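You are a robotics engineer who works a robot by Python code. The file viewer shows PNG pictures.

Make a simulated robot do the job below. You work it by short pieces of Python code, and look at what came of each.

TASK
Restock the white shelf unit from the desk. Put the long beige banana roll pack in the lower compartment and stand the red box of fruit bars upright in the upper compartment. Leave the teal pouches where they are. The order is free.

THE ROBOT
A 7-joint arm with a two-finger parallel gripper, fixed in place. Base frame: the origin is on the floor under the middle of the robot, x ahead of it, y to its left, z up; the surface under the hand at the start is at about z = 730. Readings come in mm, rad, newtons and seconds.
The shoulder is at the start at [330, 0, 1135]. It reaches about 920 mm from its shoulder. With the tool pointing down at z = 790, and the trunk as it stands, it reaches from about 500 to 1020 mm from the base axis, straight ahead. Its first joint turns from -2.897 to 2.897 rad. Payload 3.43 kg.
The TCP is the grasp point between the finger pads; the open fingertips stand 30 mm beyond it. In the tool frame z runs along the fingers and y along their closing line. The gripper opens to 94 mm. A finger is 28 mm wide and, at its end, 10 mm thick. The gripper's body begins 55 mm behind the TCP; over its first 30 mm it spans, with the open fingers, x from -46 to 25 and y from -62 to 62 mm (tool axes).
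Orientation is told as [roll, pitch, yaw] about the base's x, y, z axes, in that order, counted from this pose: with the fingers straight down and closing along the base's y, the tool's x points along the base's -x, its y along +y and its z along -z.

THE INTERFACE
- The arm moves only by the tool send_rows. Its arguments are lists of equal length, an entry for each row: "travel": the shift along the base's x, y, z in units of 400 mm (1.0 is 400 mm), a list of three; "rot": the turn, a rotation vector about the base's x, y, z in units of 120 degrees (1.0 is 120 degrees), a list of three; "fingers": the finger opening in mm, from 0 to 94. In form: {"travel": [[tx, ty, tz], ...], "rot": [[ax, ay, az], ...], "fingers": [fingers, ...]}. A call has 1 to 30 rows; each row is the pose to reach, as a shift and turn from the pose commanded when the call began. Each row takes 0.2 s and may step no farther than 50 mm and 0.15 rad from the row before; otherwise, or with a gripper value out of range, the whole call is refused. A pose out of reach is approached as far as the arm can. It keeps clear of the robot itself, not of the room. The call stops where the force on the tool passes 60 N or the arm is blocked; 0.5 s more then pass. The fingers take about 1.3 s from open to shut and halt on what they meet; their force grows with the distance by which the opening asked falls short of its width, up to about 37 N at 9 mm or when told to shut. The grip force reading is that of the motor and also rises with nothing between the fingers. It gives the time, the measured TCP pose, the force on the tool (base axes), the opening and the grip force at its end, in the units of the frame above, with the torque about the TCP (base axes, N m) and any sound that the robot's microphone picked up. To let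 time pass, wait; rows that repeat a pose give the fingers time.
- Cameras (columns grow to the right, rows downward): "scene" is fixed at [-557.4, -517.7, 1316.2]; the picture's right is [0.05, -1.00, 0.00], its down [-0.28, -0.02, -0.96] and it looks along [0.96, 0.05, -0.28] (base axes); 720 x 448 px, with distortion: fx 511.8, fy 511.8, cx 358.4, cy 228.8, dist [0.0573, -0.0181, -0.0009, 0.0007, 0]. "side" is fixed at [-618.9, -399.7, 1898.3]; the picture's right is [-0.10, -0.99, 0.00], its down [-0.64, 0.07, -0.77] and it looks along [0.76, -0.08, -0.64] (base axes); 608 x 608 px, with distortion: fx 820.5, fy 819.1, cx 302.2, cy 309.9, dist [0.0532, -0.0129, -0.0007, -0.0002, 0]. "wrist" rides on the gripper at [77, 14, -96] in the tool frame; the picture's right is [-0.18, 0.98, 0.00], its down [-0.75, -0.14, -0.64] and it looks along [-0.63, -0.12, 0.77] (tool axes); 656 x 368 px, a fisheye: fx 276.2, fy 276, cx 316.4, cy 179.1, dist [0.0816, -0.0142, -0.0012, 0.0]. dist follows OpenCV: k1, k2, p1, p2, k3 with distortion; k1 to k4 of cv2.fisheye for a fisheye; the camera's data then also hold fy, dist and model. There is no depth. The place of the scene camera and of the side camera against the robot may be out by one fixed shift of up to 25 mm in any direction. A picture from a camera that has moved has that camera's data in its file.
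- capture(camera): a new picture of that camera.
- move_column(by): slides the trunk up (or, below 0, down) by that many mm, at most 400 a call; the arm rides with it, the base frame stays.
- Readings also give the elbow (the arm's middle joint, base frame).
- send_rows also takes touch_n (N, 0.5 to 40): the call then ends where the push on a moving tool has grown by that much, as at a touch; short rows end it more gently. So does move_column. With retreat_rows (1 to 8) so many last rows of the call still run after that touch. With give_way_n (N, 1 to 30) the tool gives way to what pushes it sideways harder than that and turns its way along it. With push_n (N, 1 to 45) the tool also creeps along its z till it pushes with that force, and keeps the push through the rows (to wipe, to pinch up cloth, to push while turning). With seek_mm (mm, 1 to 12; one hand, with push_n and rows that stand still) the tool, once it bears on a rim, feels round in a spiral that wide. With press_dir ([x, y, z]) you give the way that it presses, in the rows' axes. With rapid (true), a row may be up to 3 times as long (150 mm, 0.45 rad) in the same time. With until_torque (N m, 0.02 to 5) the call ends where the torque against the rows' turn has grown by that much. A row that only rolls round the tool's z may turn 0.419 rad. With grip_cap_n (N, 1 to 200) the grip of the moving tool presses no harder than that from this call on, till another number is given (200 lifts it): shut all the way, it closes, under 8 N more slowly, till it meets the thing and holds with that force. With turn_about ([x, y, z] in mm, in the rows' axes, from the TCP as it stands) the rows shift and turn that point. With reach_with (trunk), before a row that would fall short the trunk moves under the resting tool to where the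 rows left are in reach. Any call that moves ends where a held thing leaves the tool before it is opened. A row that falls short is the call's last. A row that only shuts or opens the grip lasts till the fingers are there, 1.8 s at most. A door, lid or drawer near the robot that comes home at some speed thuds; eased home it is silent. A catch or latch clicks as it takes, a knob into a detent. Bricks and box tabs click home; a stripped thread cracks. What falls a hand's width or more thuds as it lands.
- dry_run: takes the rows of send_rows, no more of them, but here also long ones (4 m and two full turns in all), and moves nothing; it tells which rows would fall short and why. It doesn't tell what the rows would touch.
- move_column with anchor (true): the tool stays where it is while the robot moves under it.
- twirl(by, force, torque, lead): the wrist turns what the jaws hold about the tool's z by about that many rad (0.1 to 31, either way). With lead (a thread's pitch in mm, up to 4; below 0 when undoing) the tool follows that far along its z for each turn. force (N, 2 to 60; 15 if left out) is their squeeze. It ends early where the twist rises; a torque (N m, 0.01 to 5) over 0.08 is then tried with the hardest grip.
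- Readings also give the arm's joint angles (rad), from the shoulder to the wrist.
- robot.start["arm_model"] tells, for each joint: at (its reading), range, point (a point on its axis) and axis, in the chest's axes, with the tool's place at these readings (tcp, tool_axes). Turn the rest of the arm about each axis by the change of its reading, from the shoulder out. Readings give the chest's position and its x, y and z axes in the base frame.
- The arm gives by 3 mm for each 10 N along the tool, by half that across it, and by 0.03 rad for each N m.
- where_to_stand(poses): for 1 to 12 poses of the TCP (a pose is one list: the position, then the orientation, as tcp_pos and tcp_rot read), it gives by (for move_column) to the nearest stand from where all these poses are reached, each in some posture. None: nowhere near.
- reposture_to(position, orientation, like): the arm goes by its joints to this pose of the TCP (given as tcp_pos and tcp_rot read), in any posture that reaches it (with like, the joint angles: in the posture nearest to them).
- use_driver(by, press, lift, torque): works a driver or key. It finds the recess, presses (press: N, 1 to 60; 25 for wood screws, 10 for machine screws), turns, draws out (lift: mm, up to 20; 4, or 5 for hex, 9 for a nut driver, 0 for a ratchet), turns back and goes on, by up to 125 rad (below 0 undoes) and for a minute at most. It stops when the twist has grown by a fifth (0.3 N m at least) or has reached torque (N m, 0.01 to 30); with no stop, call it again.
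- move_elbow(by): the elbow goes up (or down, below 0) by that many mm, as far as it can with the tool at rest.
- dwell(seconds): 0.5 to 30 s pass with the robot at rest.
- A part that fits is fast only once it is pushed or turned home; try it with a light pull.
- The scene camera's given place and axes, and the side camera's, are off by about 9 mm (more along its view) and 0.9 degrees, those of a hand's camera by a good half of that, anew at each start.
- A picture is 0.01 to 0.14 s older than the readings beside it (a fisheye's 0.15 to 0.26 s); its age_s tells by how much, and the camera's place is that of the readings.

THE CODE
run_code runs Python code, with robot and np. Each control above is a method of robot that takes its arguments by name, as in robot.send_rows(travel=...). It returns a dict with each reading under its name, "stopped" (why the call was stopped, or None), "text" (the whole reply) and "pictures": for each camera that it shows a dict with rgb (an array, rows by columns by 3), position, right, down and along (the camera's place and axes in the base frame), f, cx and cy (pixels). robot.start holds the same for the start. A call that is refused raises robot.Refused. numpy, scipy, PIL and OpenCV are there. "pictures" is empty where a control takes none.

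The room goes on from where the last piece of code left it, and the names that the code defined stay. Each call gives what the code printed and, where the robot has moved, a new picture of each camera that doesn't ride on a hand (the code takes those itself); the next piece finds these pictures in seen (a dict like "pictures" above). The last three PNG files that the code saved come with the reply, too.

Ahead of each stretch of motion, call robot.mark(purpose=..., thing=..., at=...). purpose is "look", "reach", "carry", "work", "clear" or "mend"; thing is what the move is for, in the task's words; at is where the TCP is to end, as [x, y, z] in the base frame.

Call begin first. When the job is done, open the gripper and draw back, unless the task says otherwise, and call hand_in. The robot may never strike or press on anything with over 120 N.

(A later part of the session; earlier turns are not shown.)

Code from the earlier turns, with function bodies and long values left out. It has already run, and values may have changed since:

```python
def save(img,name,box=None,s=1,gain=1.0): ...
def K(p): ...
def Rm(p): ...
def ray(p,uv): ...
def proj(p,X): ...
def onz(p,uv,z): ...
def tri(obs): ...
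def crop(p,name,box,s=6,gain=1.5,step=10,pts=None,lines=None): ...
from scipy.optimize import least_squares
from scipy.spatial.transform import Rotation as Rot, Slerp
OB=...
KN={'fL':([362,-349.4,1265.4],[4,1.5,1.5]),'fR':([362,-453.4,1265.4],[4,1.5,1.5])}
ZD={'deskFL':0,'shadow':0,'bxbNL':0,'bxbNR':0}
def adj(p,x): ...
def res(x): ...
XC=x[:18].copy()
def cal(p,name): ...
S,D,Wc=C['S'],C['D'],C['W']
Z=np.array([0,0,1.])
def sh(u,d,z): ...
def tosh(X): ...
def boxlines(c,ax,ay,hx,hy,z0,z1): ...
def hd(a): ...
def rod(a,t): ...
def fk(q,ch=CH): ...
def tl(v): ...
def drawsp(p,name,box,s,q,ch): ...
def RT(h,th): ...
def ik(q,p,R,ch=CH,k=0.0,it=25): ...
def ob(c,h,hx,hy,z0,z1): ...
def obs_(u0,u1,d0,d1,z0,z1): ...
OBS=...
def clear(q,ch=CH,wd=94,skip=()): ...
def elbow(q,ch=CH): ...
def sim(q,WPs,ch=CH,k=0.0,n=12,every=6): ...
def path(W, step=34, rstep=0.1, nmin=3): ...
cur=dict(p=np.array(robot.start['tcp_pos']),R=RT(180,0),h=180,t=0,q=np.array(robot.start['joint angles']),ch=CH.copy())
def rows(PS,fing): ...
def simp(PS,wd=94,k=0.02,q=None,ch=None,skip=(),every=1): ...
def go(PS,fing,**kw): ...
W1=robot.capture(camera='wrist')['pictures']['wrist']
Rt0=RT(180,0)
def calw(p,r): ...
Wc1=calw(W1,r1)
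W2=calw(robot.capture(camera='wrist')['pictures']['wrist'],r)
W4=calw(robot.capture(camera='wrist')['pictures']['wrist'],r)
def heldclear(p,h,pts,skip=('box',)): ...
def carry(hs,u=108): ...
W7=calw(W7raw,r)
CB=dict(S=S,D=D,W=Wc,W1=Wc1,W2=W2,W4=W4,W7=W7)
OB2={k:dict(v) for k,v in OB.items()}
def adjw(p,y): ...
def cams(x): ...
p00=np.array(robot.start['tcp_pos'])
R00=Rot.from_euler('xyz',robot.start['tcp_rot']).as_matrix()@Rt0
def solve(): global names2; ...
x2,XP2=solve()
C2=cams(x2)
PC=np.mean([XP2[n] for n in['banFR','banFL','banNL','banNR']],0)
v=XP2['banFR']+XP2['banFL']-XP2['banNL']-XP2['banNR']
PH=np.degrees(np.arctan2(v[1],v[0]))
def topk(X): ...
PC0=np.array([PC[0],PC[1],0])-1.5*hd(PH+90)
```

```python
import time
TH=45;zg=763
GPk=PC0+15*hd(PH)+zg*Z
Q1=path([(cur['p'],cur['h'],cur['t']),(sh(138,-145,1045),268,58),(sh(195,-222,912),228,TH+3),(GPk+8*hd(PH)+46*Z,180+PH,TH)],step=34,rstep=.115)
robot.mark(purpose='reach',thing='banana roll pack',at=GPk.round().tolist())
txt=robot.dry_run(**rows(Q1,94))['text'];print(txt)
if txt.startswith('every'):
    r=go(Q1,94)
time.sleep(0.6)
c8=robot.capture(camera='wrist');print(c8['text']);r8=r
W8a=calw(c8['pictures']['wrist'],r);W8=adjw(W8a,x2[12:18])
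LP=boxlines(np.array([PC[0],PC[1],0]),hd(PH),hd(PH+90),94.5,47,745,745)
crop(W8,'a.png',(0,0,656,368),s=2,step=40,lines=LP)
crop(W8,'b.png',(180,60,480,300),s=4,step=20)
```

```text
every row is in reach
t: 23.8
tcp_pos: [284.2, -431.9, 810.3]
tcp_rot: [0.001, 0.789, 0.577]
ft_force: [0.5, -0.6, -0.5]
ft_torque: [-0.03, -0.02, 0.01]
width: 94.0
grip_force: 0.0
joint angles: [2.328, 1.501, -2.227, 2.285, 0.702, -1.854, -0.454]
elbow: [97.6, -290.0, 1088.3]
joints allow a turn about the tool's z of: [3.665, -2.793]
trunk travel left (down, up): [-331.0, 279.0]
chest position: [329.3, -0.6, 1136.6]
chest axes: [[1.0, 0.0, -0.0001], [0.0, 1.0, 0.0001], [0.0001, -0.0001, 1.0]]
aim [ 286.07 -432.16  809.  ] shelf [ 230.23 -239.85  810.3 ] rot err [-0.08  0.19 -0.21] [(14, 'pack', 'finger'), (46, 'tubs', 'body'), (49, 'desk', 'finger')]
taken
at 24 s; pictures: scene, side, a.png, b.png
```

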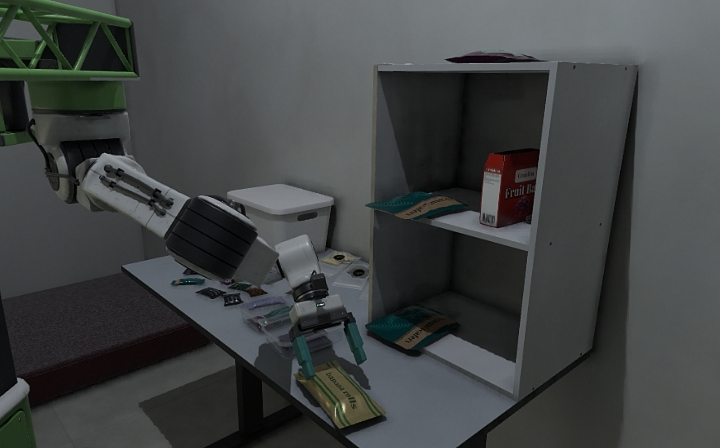

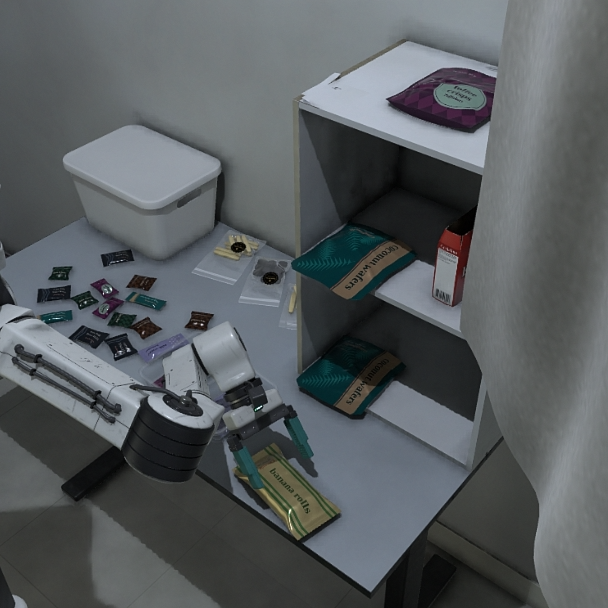

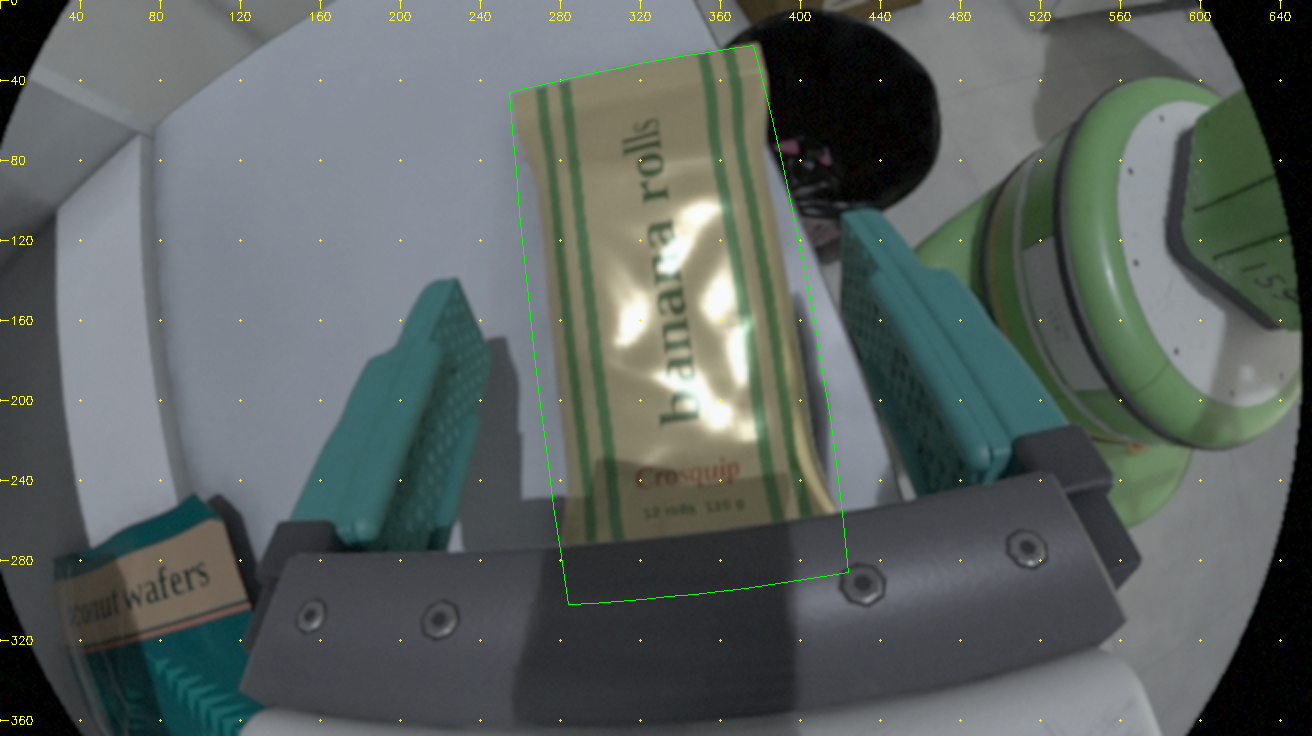

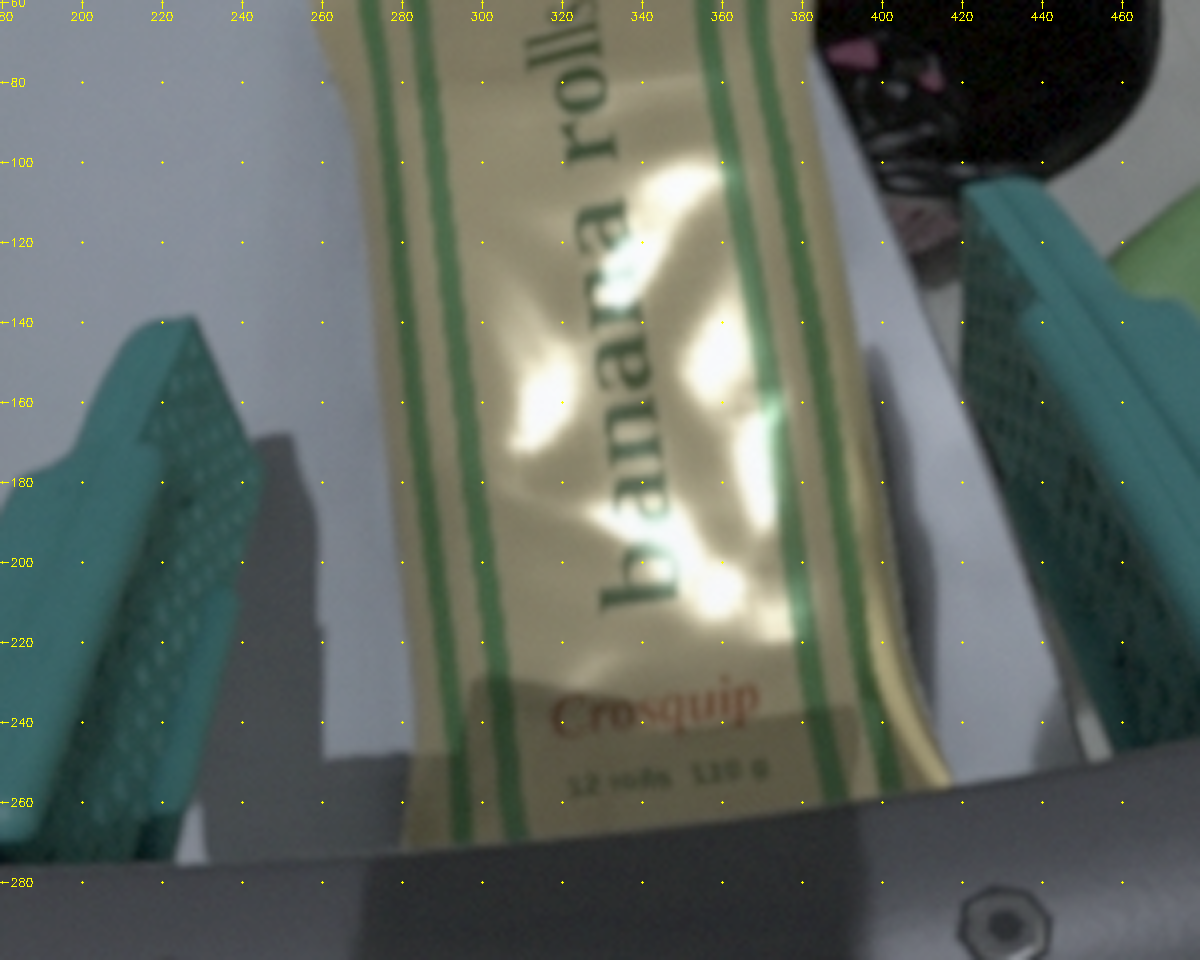

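```python
E=[topk(onz(W8,uv,746)) for uv in [(271,120),(275,160),(280,200),(389.5,120),(396,160),(402.5,200)]]
print(np.array(E)); print('tcp',topk(np.array(r8['tcp_pos'])),'cmd',topk(cur['p']))
Mw=Rm(W8)@Rm(C2['W']).T; Rn=Mw@R00; pn=W8['position']-Mw@(C2['W']['position']-p00); print('tcp by camera',topk(pn),np.degrees(Rot.from_matrix(Rn@cur['R'].T).as_rotvec()))
print([topk(pn+Rn@np.array(v)) for v in[(-13,-47,28),(-13,47,28)]])
```

```text
[[-30.77 -39.22 746.  ]
 [ -2.19 -39.53 746.  ]
 [ 25.09 -39.43 746.  ]
 [-16.87  40.36 746.  ]
 [ 10.24  39.8  746.  ]
 [ 36.38  39.84 746.  ]]
tcp [ 21.58  -0.26 810.3 ] cmd [ 23.   -1.5 809. ]
tcp by camera [ 22.3   -0.61 810.3 ] [-0.27  0.16 -0.25]
[array([ 11.35, -47.63, 781.47]), array([ 11.74,  46.37, 781.26])]
at 24 s; pictures: none, as the robot has not moved
```

```python
GPk=np.array([PC[0],PC[1],0])+13*hd(PH)+763*Z
robot.mark(purpose='reach',thing='banana roll pack',at=GPk.round().tolist())
Q2=path([(cur['p'],180+PH,TH),(GPk,180+PH,TH)],step=14)
r=go(Q2,94,touch_n=6)
if r['stopped'] is None:
    r=go([(GPk,180+PH,TH)],0,grip_cap_n=14)
W9=robot.capture(camera='wrist')['pictures']['wrist']
crop(W9,'a.png',(0,0,656,368),s=2,step=40)
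crop(robot.capture(camera='scene')['pictures']['scene'],'b.png',(240,280,440,448),s=5,step=40)
```

```text
t: 26.2
tcp_pos: [274.9, -436.6, 762.4]
tcp_rot: [0.001, 0.788, 0.578]
ft_force: [0.9, 0.0, -0.4]
ft_torque: [0.02, -0.01, 0.07]
width: 94.0
grip_force: 0.1
joint angles: [2.318, 1.443, -2.32, 2.182, 0.616, -1.778, -0.449]
elbow: [101.1, -287.0, 1064.0]
joints allow a turn about the tool's z of: [4.014, -2.793]
trunk travel left (down, up): [-331.0, 279.0]
chest position: [329.2, -0.6, 1136.6]
chest axes: [[1.0, 0.0, 0.0], [0.0, 1.0, 0.0001], [0.0, -0.0001, 1.0]]
aim [ 276.88 -436.39  763.  ] shelf [ 220.33 -243.1   762.4 ] rot err [-0.05  0.15 -0.15] [(2, 'desk', 'finger'), (2, 'pack', 'finger'), (27, 'tubs', 'body')]
t: 31.7
tcp_pos: [277.5, -435.7, 763.5]
tcp_rot: [0.003, 0.787, 0.582]
ft_force: [-0.1, -0.3, 0.9]
mean force: [-0.12, 0.13, 0.71]
ft_torque: [-0.04, 0.0, -0.03]
width: 32.8
grip_force: 5.3
joint angles: [2.316, 1.443, -2.318, 2.183, 0.621, -1.78, -0.452]
elbow: [102.9, -288.3, 1063.0]
joints allow a turn about the tool's z of: [4.014, -2.793]
trunk travel left (down, up): [-331.0, 279.0]
chest position: [329.2, -0.6, 1136.6]
chest axes: [[1.0, 0.0, 0.0], [0.0, 1.0, 0.0001], [0.0, -0.0001, 1.0]]
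aim [ 276.88 -436.39  763.  ] shelf [ 222.81 -241.9   763.5 ] rot err [ 0.05  0.14 -0.  ] [(-13, 'pack', 'finger'), (2, 'desk', 'finger'), (26, 'tubs', 'body')]
at 32 s; pictures: scene, side, a.png, b.png
```

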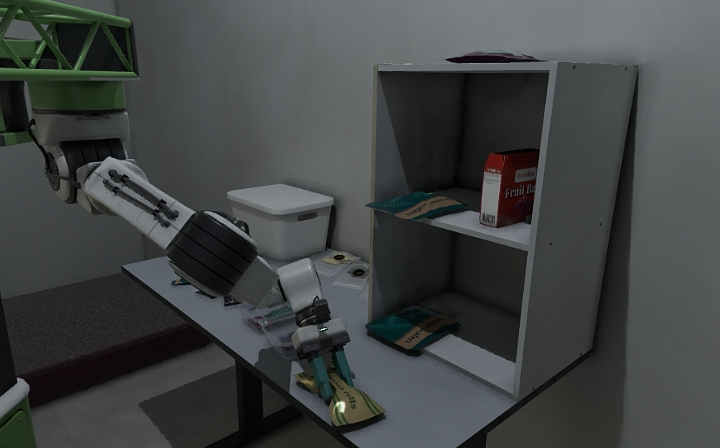

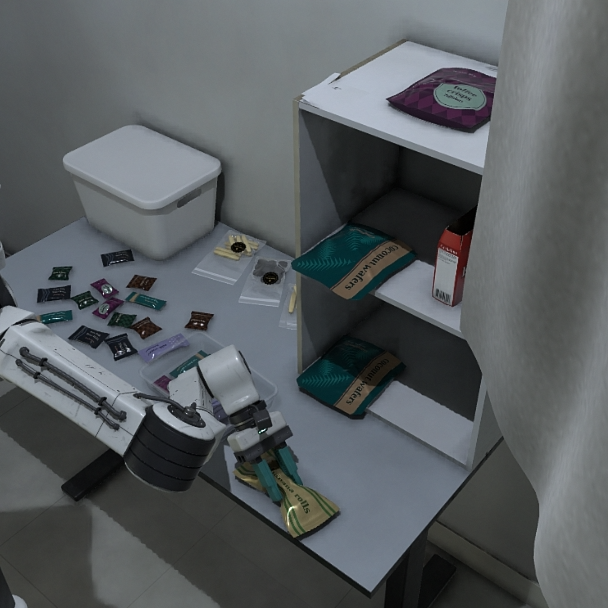

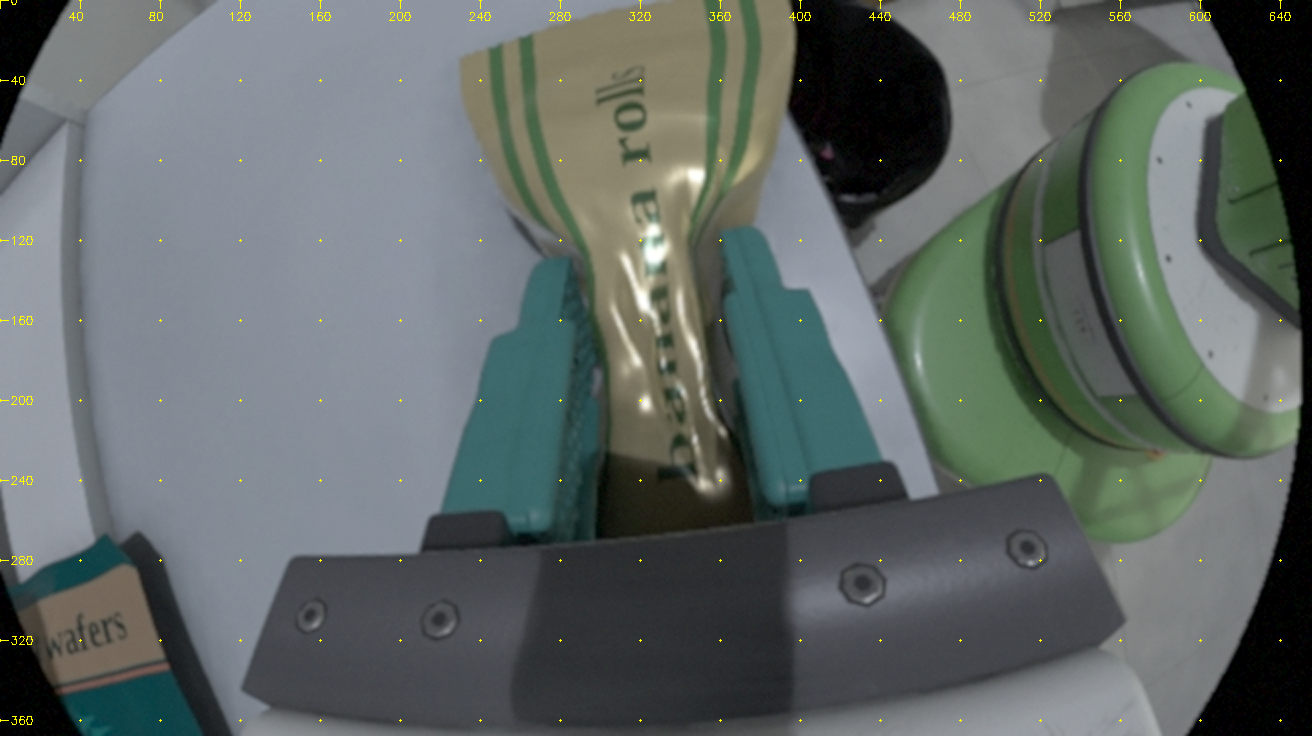

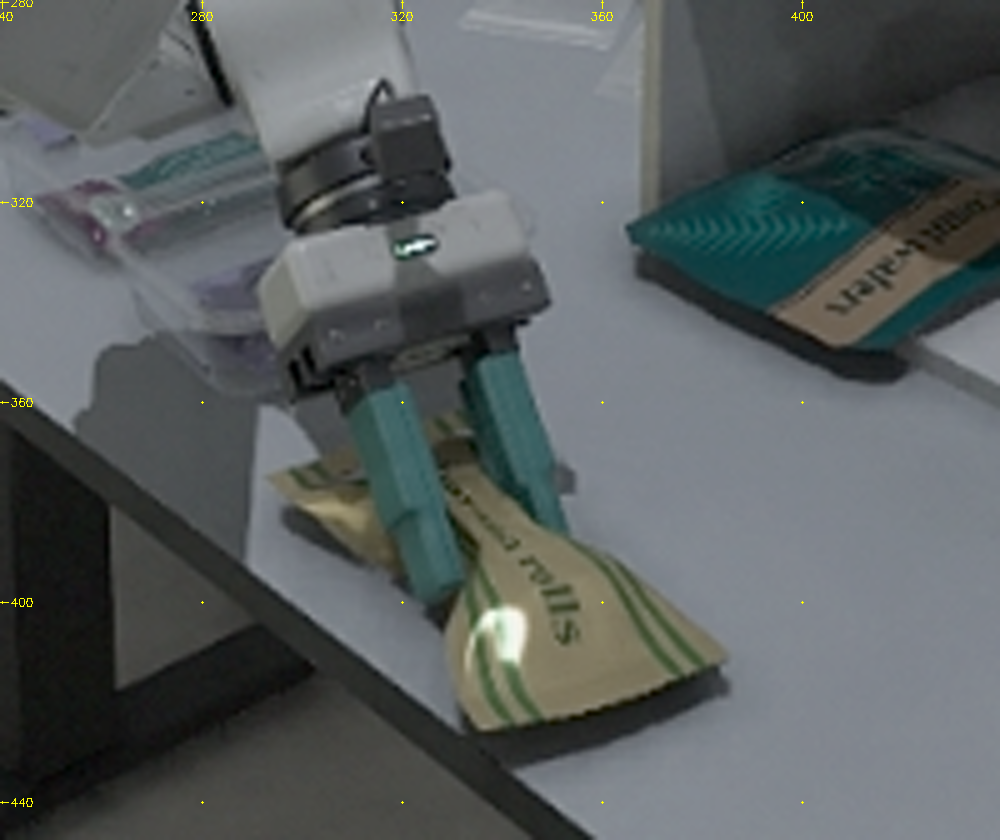

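```python
c=robot.capture(camera='wrist');print({k:v for k,v in c.items() if k!='pictures'})
crop(c['pictures']['wrist'],'a.png',(0,0,656,368),s=2,step=40)
zg=763
Q3=path([(cur['p'],cur['h'],TH),(GPk+36*Z,182+PH,TH),(sh(195,-220,828),234,TH)],step=26,rstep=.10)
Q4=path([Q3[-1],(sh(158,-180,832),260,TH),(sh(125,-110,828),290,TH),(sh(108,0,812),308,TH),(sh(104,104,zg+13+14),313,TH)],step=34,rstep=.115)
q=simp(Q3,k=0,wd=33,every=2,skip=('pack',));q=simp(Q4,q=q,k=0,wd=33,every=2,skip=('pack',))
PP=[(a,b,c) for a in np.linspace(-84,110,12) for b in(-48,0,48) for c in (-36,0)]
print([heldclear(p,h,PP,skip=('pack','desk')) for p,h,t in Q3+Q4])
print(robot.dry_run(**rows(Q3+Q4+[(sh(104,104,772),313,TH)],30))['text'])
print(clear(q,cur['ch'],94,skip=('bot','desk','lowP','pack')))
```

```text
{'stopped': None, 'text': 'taken', 'taken': ''}
0 [ 222. -242.  773.] 213 45 [ 2.32  1.46 -2.3   2.2   0.63 -1.79 -0.46] e0 [(12, 'desk', 'finger'), (27, 'tubs', 'body'), (131, 'lowP', 'body')]
2 [ 221. -241.  806.] 217 45 [ 2.35  1.52 -2.27  2.28  0.64 -1.79 -0.5 ] e0 [(45, 'desk', 'finger'), (50, 'tubs', 'body'), (140, 'lowP', 'body')]
4 [ 207. -230.  825.] 227 45 [ 2.38  1.6  -2.28  2.31  0.56 -1.66 -0.64] e0 [(64, 'desk', 'finger'), (75, 'tubs', 'body'), (145, 'lowP', 'body')]
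6 [ 195. -220.  828.] 234 45 [ 2.4   1.64 -2.31  2.3   0.48 -1.53 -0.73] e0 [(67, 'desk', 'finger'), (81, 'tubs', 'body'), (147, 'lowP', 'body')]
0 [ 192. -217.  829.] 236 45 [ 2.41  1.65 -2.32  2.29  0.46 -1.5  -0.76] e0 [(67, 'desk', 'finger'), (82, 'tubs', 'body'), (147, 'lowP', 'body')]
2 [ 177. -201.  831.] 247 45 [ 2.44  1.7  -2.35  2.25  0.35 -1.3  -0.89] e0 [(70, 'desk', 'finger'), (90, 'tubs', 'body'), (145, 'lowP', 'finger')]
4 [ 158. -180.  832.] 260 45 [ 2.48  1.73 -2.37  2.17  0.24 -1.04 -1.03] e0 [(71, 'desk', 'finger'), (102, 'tubs', 'body'), (129, 'lowP', 'finger')]
6 [ 142. -154.  831.] 274 45 [ 2.49  1.74 -2.37  2.05  0.16 -0.76 -1.16] e0 [(70, 'desk', 'finger'), (112, 'lowP', 'finger'), (116, 'tubs', 'body')]
8 [ 129. -121.  829.] 287 45 [ 2.46  1.73 -2.37  1.89  0.11 -0.48 -1.28] e0 [(68, 'desk', 'finger'), (91, 'lowP', 'finger'), (110, 'bot', 'finger')]
10 [116. -67. 823.] 299 45 [ 2.35  1.7  -2.37  1.65  0.11 -0.19 -1.39] e0 [(62, 'desk', 'finger'), (69, 'bot', 'finger'), (73, 'lowP', 'finger')]
12 [108.   5. 811.] 308 45 [ 2.16  1.63 -2.4   1.34  0.17  0.06 -1.47] e0 [(37, 'bot', 'finger'), (50, 'desk', 'finger'), (53, 'lowP', 'body')]
14 [104.  71. 798.] 312 45 [ 1.95  1.55 -2.47  1.    0.26  0.26 -1.48] e0 [(24, 'bot', 'finger'), (37, 'desk', 'finger'), (42, 'right', 'body')]
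16 [104. 104. 790.] 313 45 [ 1.83  1.49 -2.54  0.77  0.32  0.37 -1.46] e0 [(16, 'bot', 'finger'), (29, 'desk', 'finger'), (41, 'lowP', 'body')]
[[(33, 'tubs'), (146, 'lowP')], [(34, 'tubs'), (147, 'lowP')], [(37, 'tubs'), (149, 'lowP')], [(45, 'tubs'), (151, 'lowP')], [(53, 'tubs'), (150, 'lowP')], [(57, 'tubs'), (144, 'lowP')], [(60, 'tubs'), (140, 'lowP')], [(61, 'tubs'), (137, 'lowP')], [(65, 'tubs'), (131, 'lowP')], [(73, 'tubs'), (121, 'lowP')], [(81, 'tubs'), (109, 'bot')], [(91, 'tubs'), (93, 'bot')], [(79, 'bot'), (94, 'lowP')], [(66, 'bot'), (84, 'lowP')], [(55, 'bot'), (74, 'lowP')], [(50, 'bot'), (58, 'right')], [(39, 'right'), (48, 'bot')], [(39, 'right'), (44, 'bot')], [(38, 'bot'), (44, 'right')], [(32, 'bot'), (47, 'right')], [(26, 'bot'), (49, 'right')], [(19, 'bot'), (51, 'right')], [(14, 'bot'), (52, 'right')], [(11, 'bot'), (52, 'right')]]
every row is in reach
[(42, 'right', 'finger'), (43, 'mid', 'wrist'), (78, 'box', 'wrist')]
at 32 s; pictures: scene, side, a.png
```

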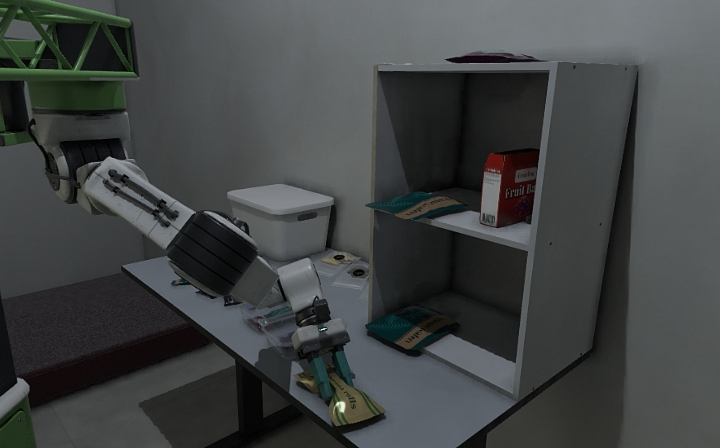

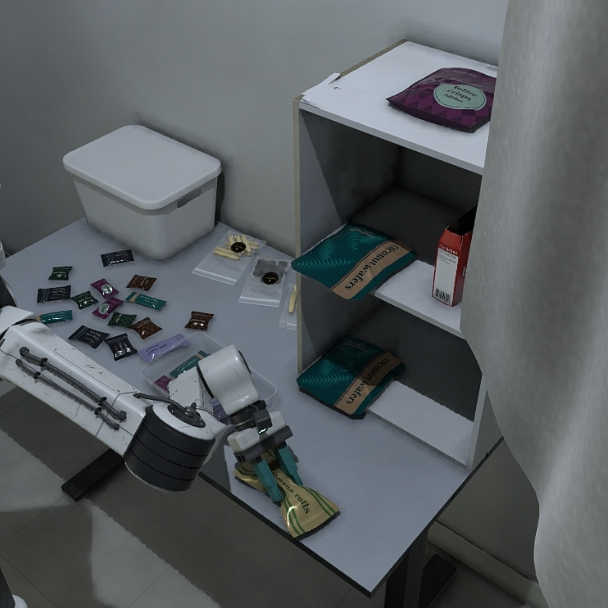

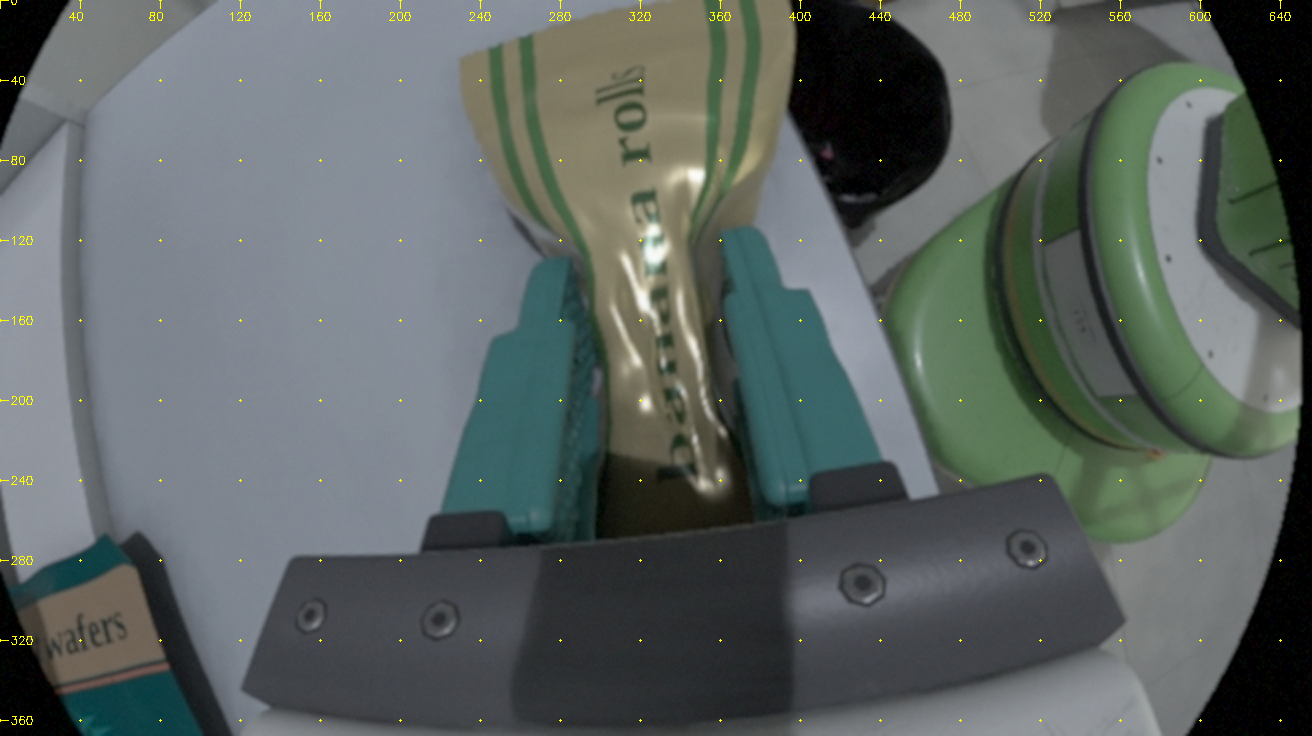

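```python
PLk=sh(104,104,776)
robot.mark(purpose='carry',thing='banana roll pack',at=PLk.round().tolist())
r=go(Q3,29)
crop(robot.capture(camera='wrist')['pictures']['wrist'],'a.png',(0,0,656,368),s=2,step=40)
p=np.array(r['tcp_pos'])
crop(adj(cal(robot.capture(camera='scene')['pictures']['scene'],'scene'),x2[:6]),'b.png',(240,260,460,448),s=5,step=40,lines=boxlines(p+13*hd(cur['h']),hd(cur['h']),hd(cur['h']+90),94,47,-18,-18))
```

```text
t: 33.6
tcp_pos: [272.7, -470.9, 829.4]
tcp_rot: [0.009, 0.784, 0.948]
ft_force: [-0.5, -0.3, -1.6]
ft_torque: [0.0, -0.04, -0.03]
width: 29.4
grip_force: 4.2
joint angles: [2.407, 1.646, -2.306, 2.297, 0.487, -1.532, -0.742]
elbow: [73.5, -265.7, 1141.6]
joints allow a turn about the tool's z of: [5.236, -2.443]
trunk travel left (down, up): [-331.0, 279.0]
chest position: [329.3, -0.6, 1136.5]
chest axes: [[1.0, 0.0, -0.0001], [0.0, 1.0, 0.0001], [0.0001, -0.0001, 1.0]]
aim [ 273.32 -470.85  828.  ] shelf [ 194.53 -220.41  829.4 ] rot err [ 0.28  0.25 -0.05] [(33, 'pack', 'finger'), (68, 'desk', 'finger'), (82, 'tubs', 'body')]
at 34 s; pictures: scene, side, a.png, b.png
```

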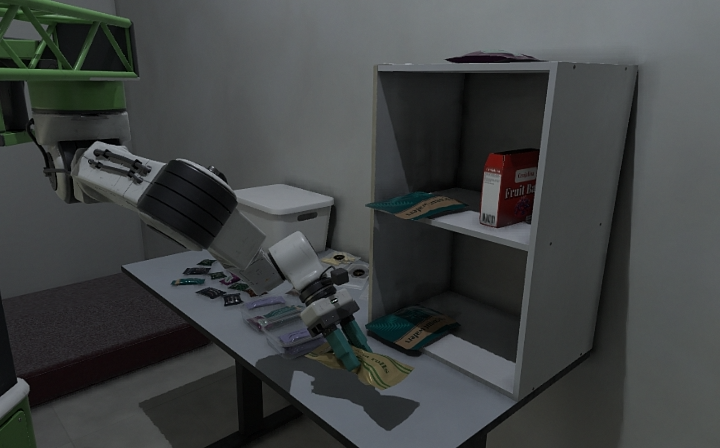

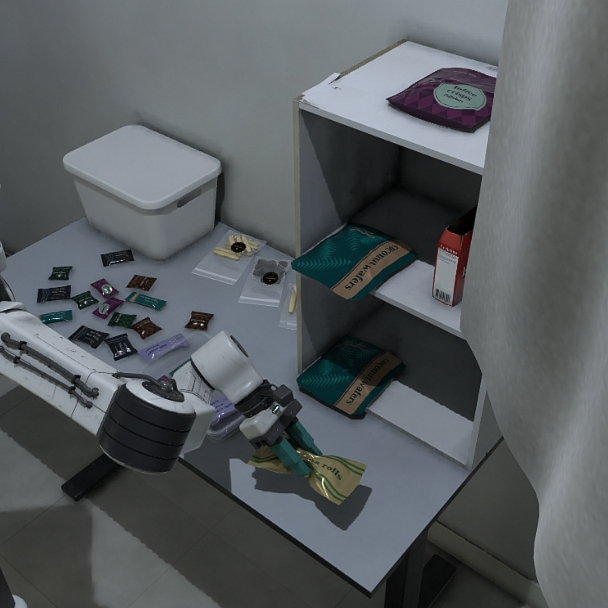

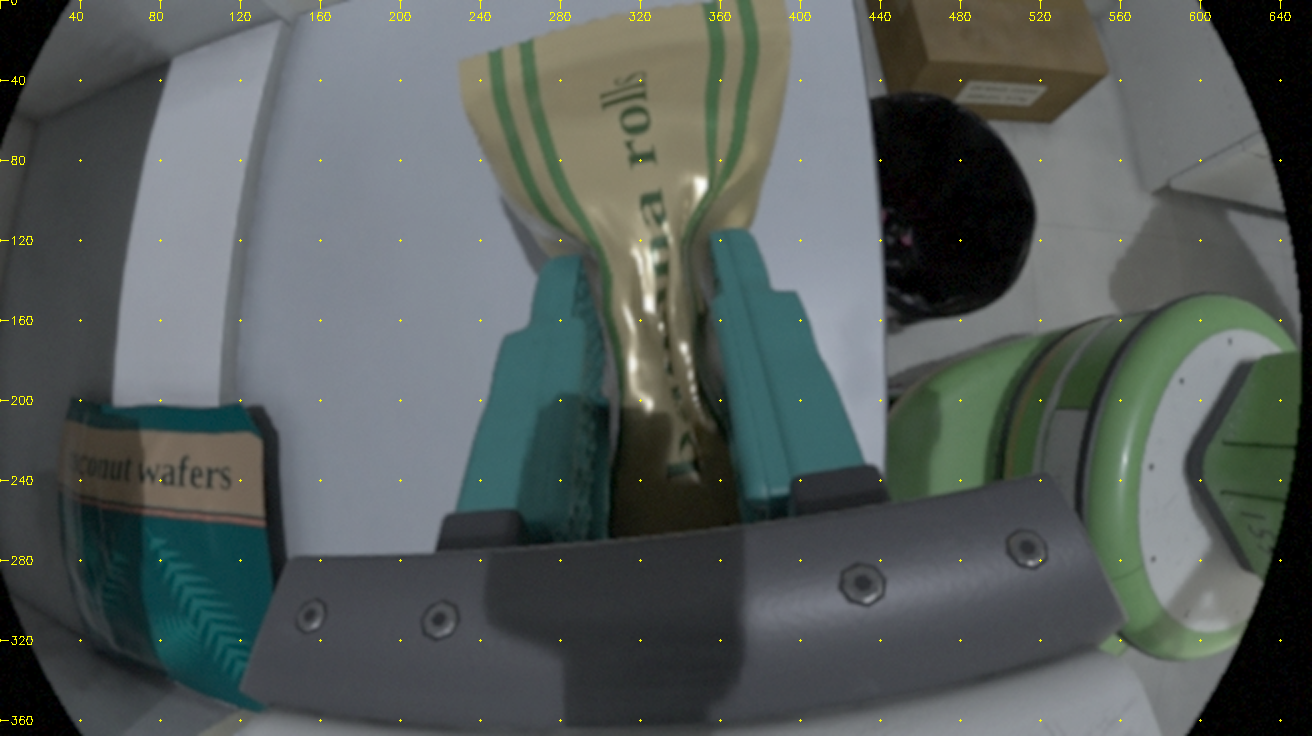

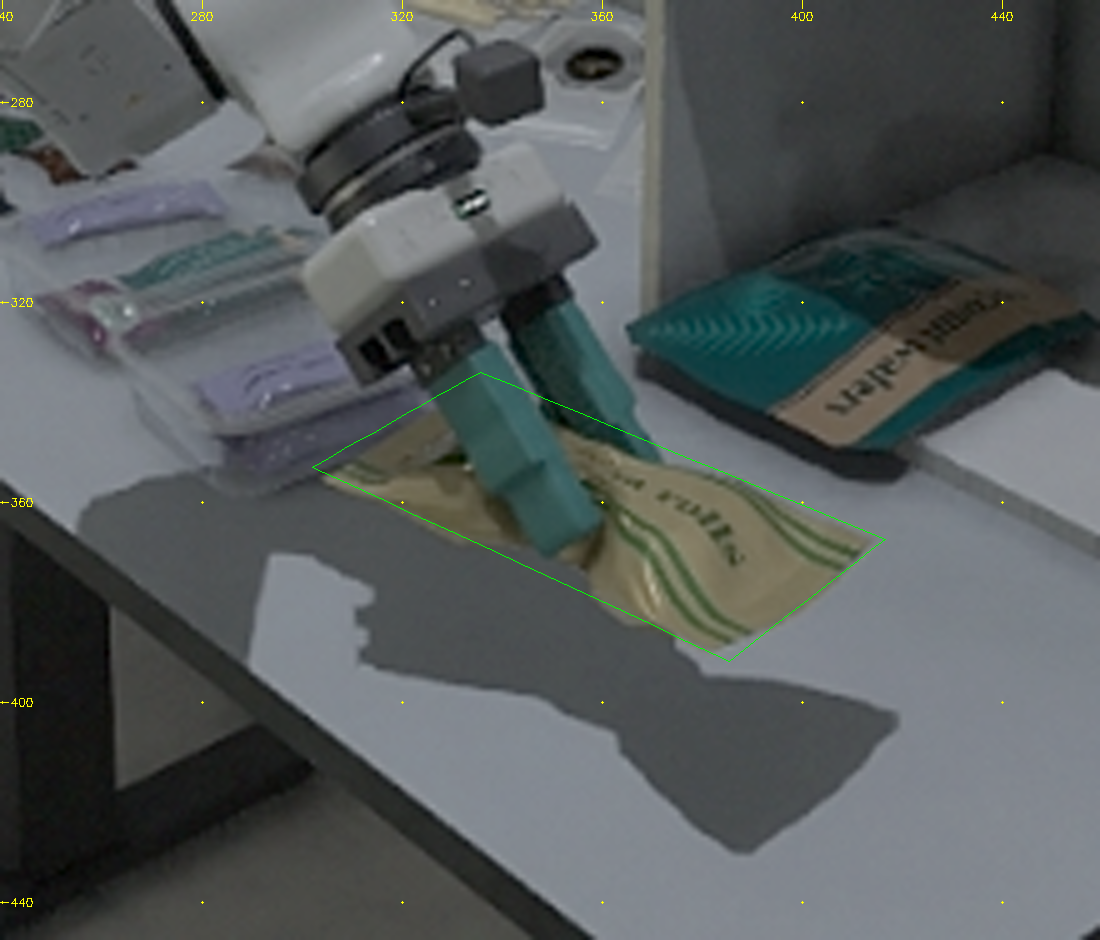

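```python
PLk=sh(104,112,776)
Q4=path([(cur['p'],cur['h'],TH),(sh(158,-180,832),260,TH),(sh(125,-110,828),290,TH),(sh(108,0,812),308,TH),(sh(104,112,792),313,TH)],step=32,rstep=.11)
Q5=[(sh(104,112,z),313,TH) for z in (787,783,780,778,776)]
q=simp(Q4+Q5,k=0,wd=30,every=3,skip=('pack','desk','bot'))
txt=robot.dry_run(**rows(Q4+Q5,29))['text'];print(txt)
if txt.startswith('every'):
    robot.mark(purpose='carry',thing='banana roll pack',at=PLk.round().tolist())
    r=go(Q4,29)
    if r['stopped'] is None and np.linalg.norm(np.array(r['tcp_pos'])-cur['p'])<5:
        r=go(Q5,29,touch_n=3)
crop(robot.capture(camera='wrist')['pictures']['wrist'],'a.png',(0,0,656,368),s=2,step=40)
crop(robot.capture(camera='scene')['pictures']['scene'],'b.png',(340,210,560,420),s=5,step=40)
```

```text
0 [ 192. -217.  829.] 236 45 [ 2.41  1.65 -2.32  2.29  0.46 -1.5  -0.76] e0 [(82, 'tubs', 'body'), (147, 'lowP', 'body'), (160, 'upP', 'wrist')]
3 [ 168. -192.  832.] 253 45 [ 2.46  1.71 -2.35  2.22  0.3  -1.19 -0.96] e0 [(94, 'tubs', 'body'), (139, 'lowP', 'finger'), (161, 'upP', 'cam')]
6 [ 144. -158.  831.] 272 45 [ 2.49  1.74 -2.37  2.06  0.17 -0.79 -1.15] e0 [(115, 'lowP', 'finger'), (115, 'tubs', 'body'), (141, 'upP', 'cam')]
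9 [ 124. -108.  828.] 291 45 [ 2.44  1.72 -2.36  1.83  0.11 -0.39 -1.32] e0 [(87, 'lowP', 'finger'), (117, 'mid', 'cam'), (119, 'upP', 'cam')]
12 [109. -14. 814.] 307 45 [ 2.21  1.65 -2.39  1.42  0.15  0.01 -1.46] e0 [(55, 'mid', 'cam'), (63, 'lowP', 'body'), (66, 'right', 'body')]
15 [104.  81. 798.] 312 45 [ 1.92  1.55 -2.49  0.95  0.28  0.28 -1.48] e0 [(42, 'right', 'body'), (44, 'lowP', 'body'), (49, 'mid', 'wrist')]
18 [104. 112. 787.] 313 45 [ 1.79  1.47 -2.57  0.7   0.34  0.4  -1.44] e0 [(40, 'lowP', 'body'), (42, 'mid', 'wrist'), (42, 'right', 'body')]
21 [104. 112. 778.] 313 45 [ 1.78  1.44 -2.57  0.66  0.34  0.41 -1.45] e0 [(39, 'lowP', 'body'), (42, 'right', 'body'), (51, 'mid', 'wrist')]
22 [104. 112. 776.] 313 45 [ 1.78  1.43 -2.57  0.65  0.34  0.42 -1.45] e0 [(39, 'lowP', 'body'), (42, 'right', 'body'), (52, 'mid', 'wrist')]
every row is in reach
t: 37.7
tcp_pos: [442.4, -770.7, 791.2]
tcp_rot: [-0.003, 0.787, 2.317]
ft_force: [0.4, -0.3, -0.7]
ft_torque: [-0.01, 0.04, 0.0]
width: 29.3
grip_force: 3.5
joint angles: [1.806, 1.463, -2.522, 0.679, 0.246, 0.419, -1.384]
elbow: [266.8, -358.6, 1063.5]
joints allow a turn about the tool's z of: [4.363, -1.92]
trunk travel left (down, up): [-331.0, 279.0]
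chest position: [329.3, -0.7, 1136.2]
chest axes: [[1.0, 0.0, -0.0001], [0.0, 1.0, 0.0002], [0.0001, -0.0002, 1.0]]
aim [ 443.74 -769.96  792.  ] shelf [102.53 111.58 791.2 ] rot err [ 0.02 -0.15 -0.12] [(19, 'bot', 'finger'), (32, 'desk', 'finger'), (37, 'mid', 'wrist')]
t: 39.9
tcp_pos: [442.4, -770.4, 778.2]
tcp_rot: [-0.003, 0.787, 2.317]
ft_force: [1.1, -0.4, 1.4]
ft_torque: [-0.04, -0.03, 0.0]
width: 29.3
grip_force: 4.4
joint angles: [1.801, 1.382, -2.419, 0.56, 0.072, 0.466, -1.312]
elbow: [269.3, -355.4, 1038.2]
joints allow a turn about the tool's z of: [4.363, -1.745]
trunk travel left (down, up): [-332.0, 278.0]
chest position: [329.3, -0.6, 1136.5]
chest axes: [[1.0, 0.0, -0.0001], [0.0, 1.0, 0.0001], [0.0001, -0.0001, 1.0]]
stopped in row 5: the force on the tool changed by as much as was asked; the commanded pose now lies on the row's line, as far along as the tool got
aim [ 443.74 -769.96  776.  ] shelf [102.74 111.37 778.2 ] rot err [ 0.02 -0.15 -0.12] [(4, 'bot', 'finger'), (17, 'desk', 'finger'), (40, 'lowP', 'body')]
at 41 s; pictures: scene, side, a.png, b.png
```

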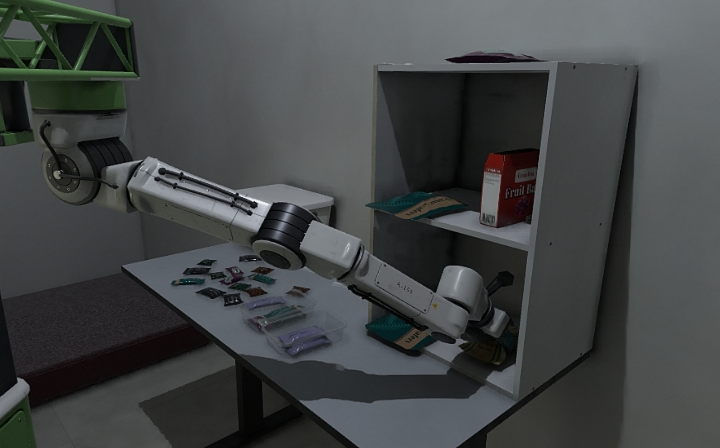

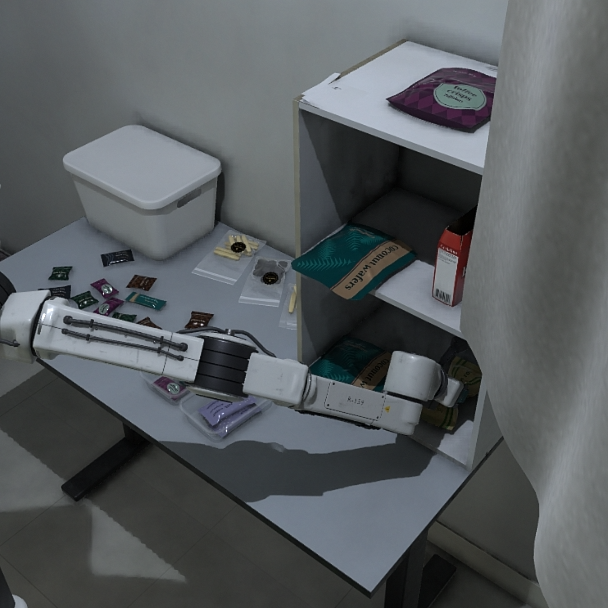

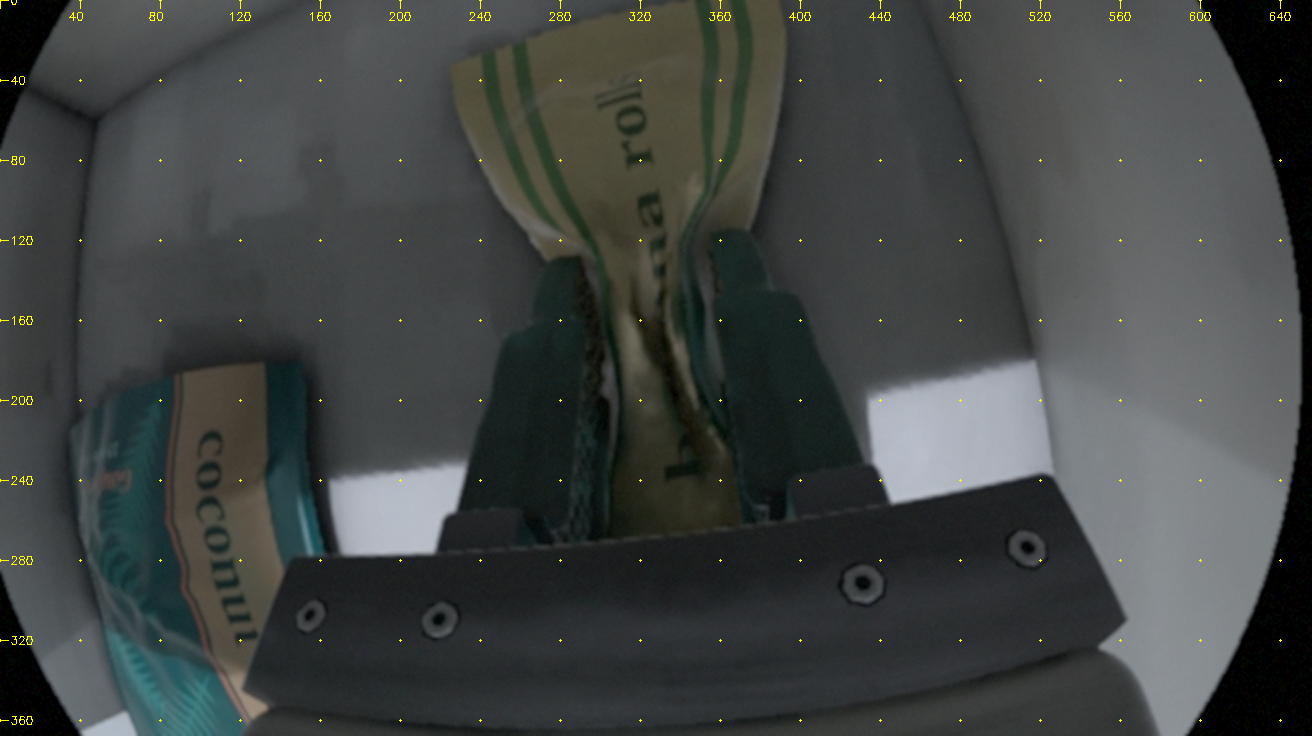

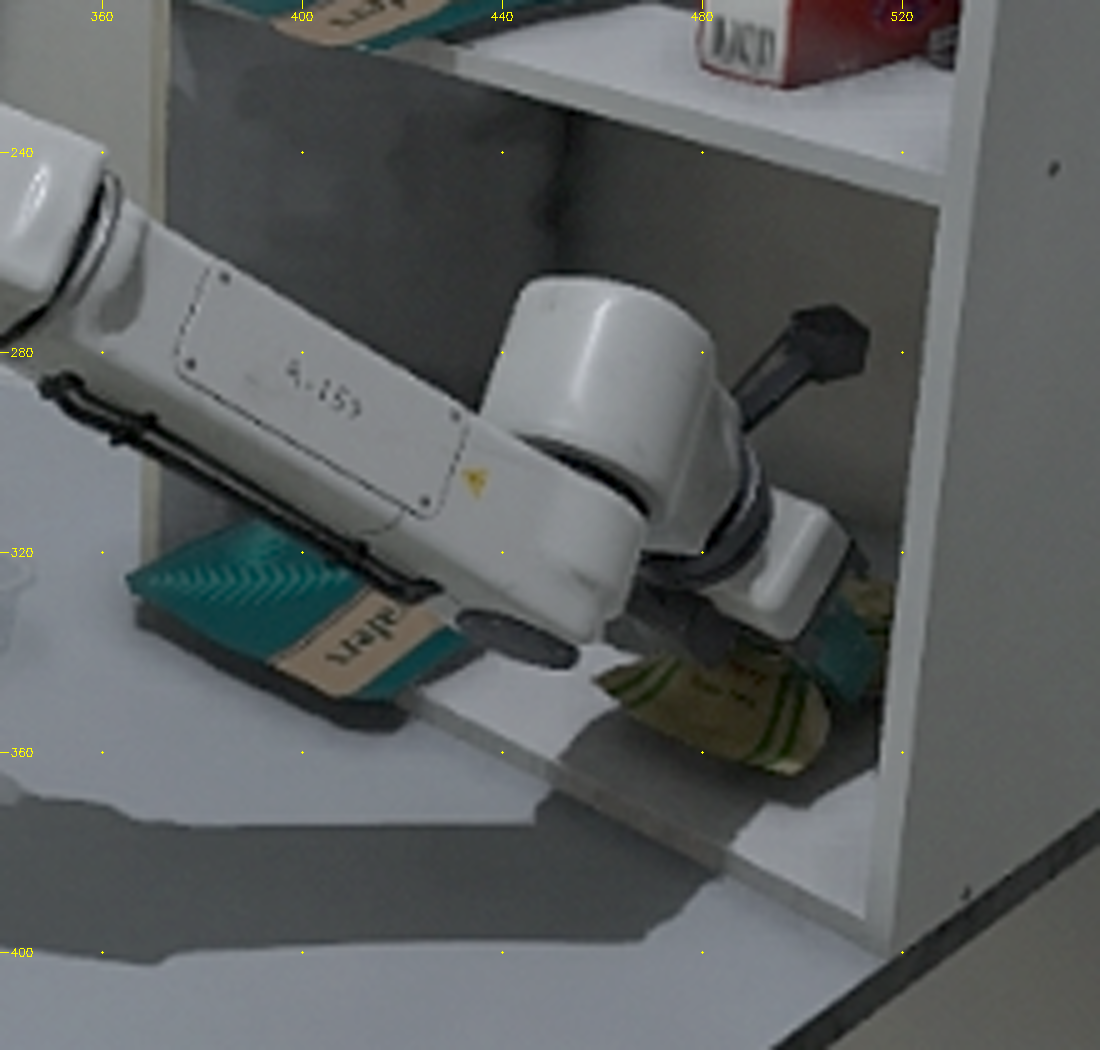

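```python
cur.update(p=sh(104,112,778.2),R=RT(313,TH),h=313,t=TH)
END=sh(125,-135,865)
Q6=path([(cur['p'],313,TH),(sh(105,80,810),313,TH),(sh(108,0,824),311,TH),(END,292,TH)],step=28)
simp(Q6,k=0,wd=94,skip=('pack','desk','bot'))
txt=robot.dry_run(**rows(Q6,94))['text'];print(txt)
robot.mark(purpose='clear',thing='banana roll pack',at=END.round().tolist())
r=go([(cur['p'],313,TH)],94)
crop(robot.capture(camera='wrist')['pictures']['wrist'],'a.png',(0,0,656,368),s=2,step=40)
if txt.startswith('every') and r['width']>90:
    r=go(Q6,94)
Wf=adjw(calw(robot.capture(camera='wrist')['pictures']['wrist'],r),x2[12:18])
crop(Wf,'b.png',(0,0,656,368),s=2,step=40)
crop(robot.capture(camera='scene')['pictures']['scene'],'c.png',(340,120,580,420),s=4,step=20)
```

```text
0 [104. 106. 786.] 313 45 [ 1.84  1.42 -2.41  0.66  0.04  0.42 -1.3 ] e0 [(40, 'lowP', 'body'), (42, 'right', 'finger'), (45, 'mid', 'wrist')]
1 [105.  94. 801.] 313 45 [ 1.9   1.48 -2.4   0.79 -0.    0.37 -1.27] e0 [(39, 'mid', 'wrist'), (42, 'lowP', 'finger'), (42, 'right', 'finger')]
2 [105.  73. 812.] 313 45 [ 1.98  1.54 -2.38  0.95 -0.04  0.32 -1.26] e0 [(43, 'right', 'finger'), (44, 'mid', 'wrist'), (45, 'lowP', 'finger')]
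3 [106.  47. 817.] 313 45 [ 2.06  1.58 -2.37  1.08 -0.07  0.26 -1.26] e0 [(43, 'right', 'finger'), (46, 'lowP', 'finger'), (46, 'mid', 'cam')]
4 [107.  19. 821.] 312 45 [ 2.14  1.61 -2.36  1.2  -0.11  0.2  -1.25] e0 [(42, 'mid', 'cam'), (44, 'right', 'finger'), (46, 'lowP', 'finger')]
5 [109.  -8. 826.] 311 45 [ 2.21  1.64 -2.36  1.32 -0.13  0.15 -1.24] e0 [(42, 'mid', 'cam'), (45, 'lowP', 'finger'), (46, 'right', 'finger')]
6 [111. -33. 832.] 309 45 [ 2.27  1.68 -2.36  1.43 -0.15  0.09 -1.21] e0 [(46, 'lowP', 'finger'), (50, 'mid', 'cam'), (52, 'right', 'finger')]
7 [114. -59. 839.] 306 45 [ 2.33  1.72 -2.37  1.54 -0.16  0.01 -1.17] e0 [(48, 'lowP', 'finger'), (65, 'right', 'finger'), (66, 'mid', 'cam')]
8 [117. -85. 847.] 302 45 [ 2.38  1.77 -2.39  1.65 -0.16 -0.08 -1.13] e0 [(59, 'lowP', 'finger'), (86, 'mid', 'cam'), (87, 'right', 'finger')]
9 [ 121. -110.  856.] 297 45 [ 2.42  1.83 -2.41  1.76 -0.14 -0.18 -1.08] e0 [(75, 'lowP', 'finger'), (108, 'mid', 'cam'), (113, 'right', 'finger')]
10 [ 123. -127.  862.] 294 45 [ 2.45  1.87 -2.43  1.84 -0.13 -0.25 -1.04] e0 [(88, 'lowP', 'finger'), (120, 'upP', 'cam'), (124, 'mid', 'cam')]
11 [ 125. -135.  865.] 292 45 [ 2.46  1.89 -2.43  1.87 -0.12 -0.28 -1.03] e0 [(94, 'lowP', 'finger'), (124, 'upP', 'cam'), (132, 'mid', 'cam')]
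every row is in reach
t: 43.7
tcp_pos: [442.3, -770.6, 777.9]
tcp_rot: [-0.003, 0.787, 2.317]
ft_force: [0.5, 0.7, 0.0]
mean force: [0.05, 0.23, 0.42]
ft_torque: [-0.02, 0.0, 0.03]
width: 94.0
grip_force: 0.0
joint angles: [1.798, 1.381, -2.421, 0.552, 0.073, 0.471, -1.311]
elbow: [271.4, -357.4, 1037.5]
joints allow a turn about the tool's z of: [4.363, -1.745]
trunk travel left (down, up): [-332.0, 278.0]
chest position: [329.3, -0.7, 1136.5]
chest axes: [[1.0, 0.0, -0.0001], [0.0, 1.0, 0.0001], [0.0001, -0.0001, 1.0]]
aim [ 443.74 -769.96  778.2 ] shelf [102.53 111.44 777.9 ] rot err [ 0.02 -0.15 -0.12] [(4, 'bot', 'finger'), (17, 'desk', 'finger'), (39, 'right', 'finger')]
t: 46.5
tcp_pos: [283.7, -580.8, 864.6]
tcp_rot: [0.0, 0.786, 1.952]
ft_force: [-0.2, 0.4, 0.1]
ft_torque: [-0.06, -0.01, -0.03]
width: 94.0
grip_force: 0.0
joint angles: [2.456, 1.894, -2.442, 1.869, -0.147, -0.279, -0.99]
elbow: [66.2, -245.0, 1228.4]
joints allow a turn about the tool's z of: [6.109, -2.618]
trunk travel left (down, up): [-332.0, 278.0]
chest position: [329.3, -0.6, 1136.5]
chest axes: [[1.0, 0.0, -0.0001], [0.0, 1.0, 0.0001], [0.0001, -0.0001, 1.0]]
aim [ 283.93 -580.45  865.  ] shelf [ 124.59 -134.92  864.6 ] rot err [-0.03 -0.01 -0.16] [(96, 'lowP', 'finger'), (104, 'desk', 'finger'), (106, 'pack', 'body')]
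at 46 s; pictures: scene, side, a.png, b.png, c.png
```

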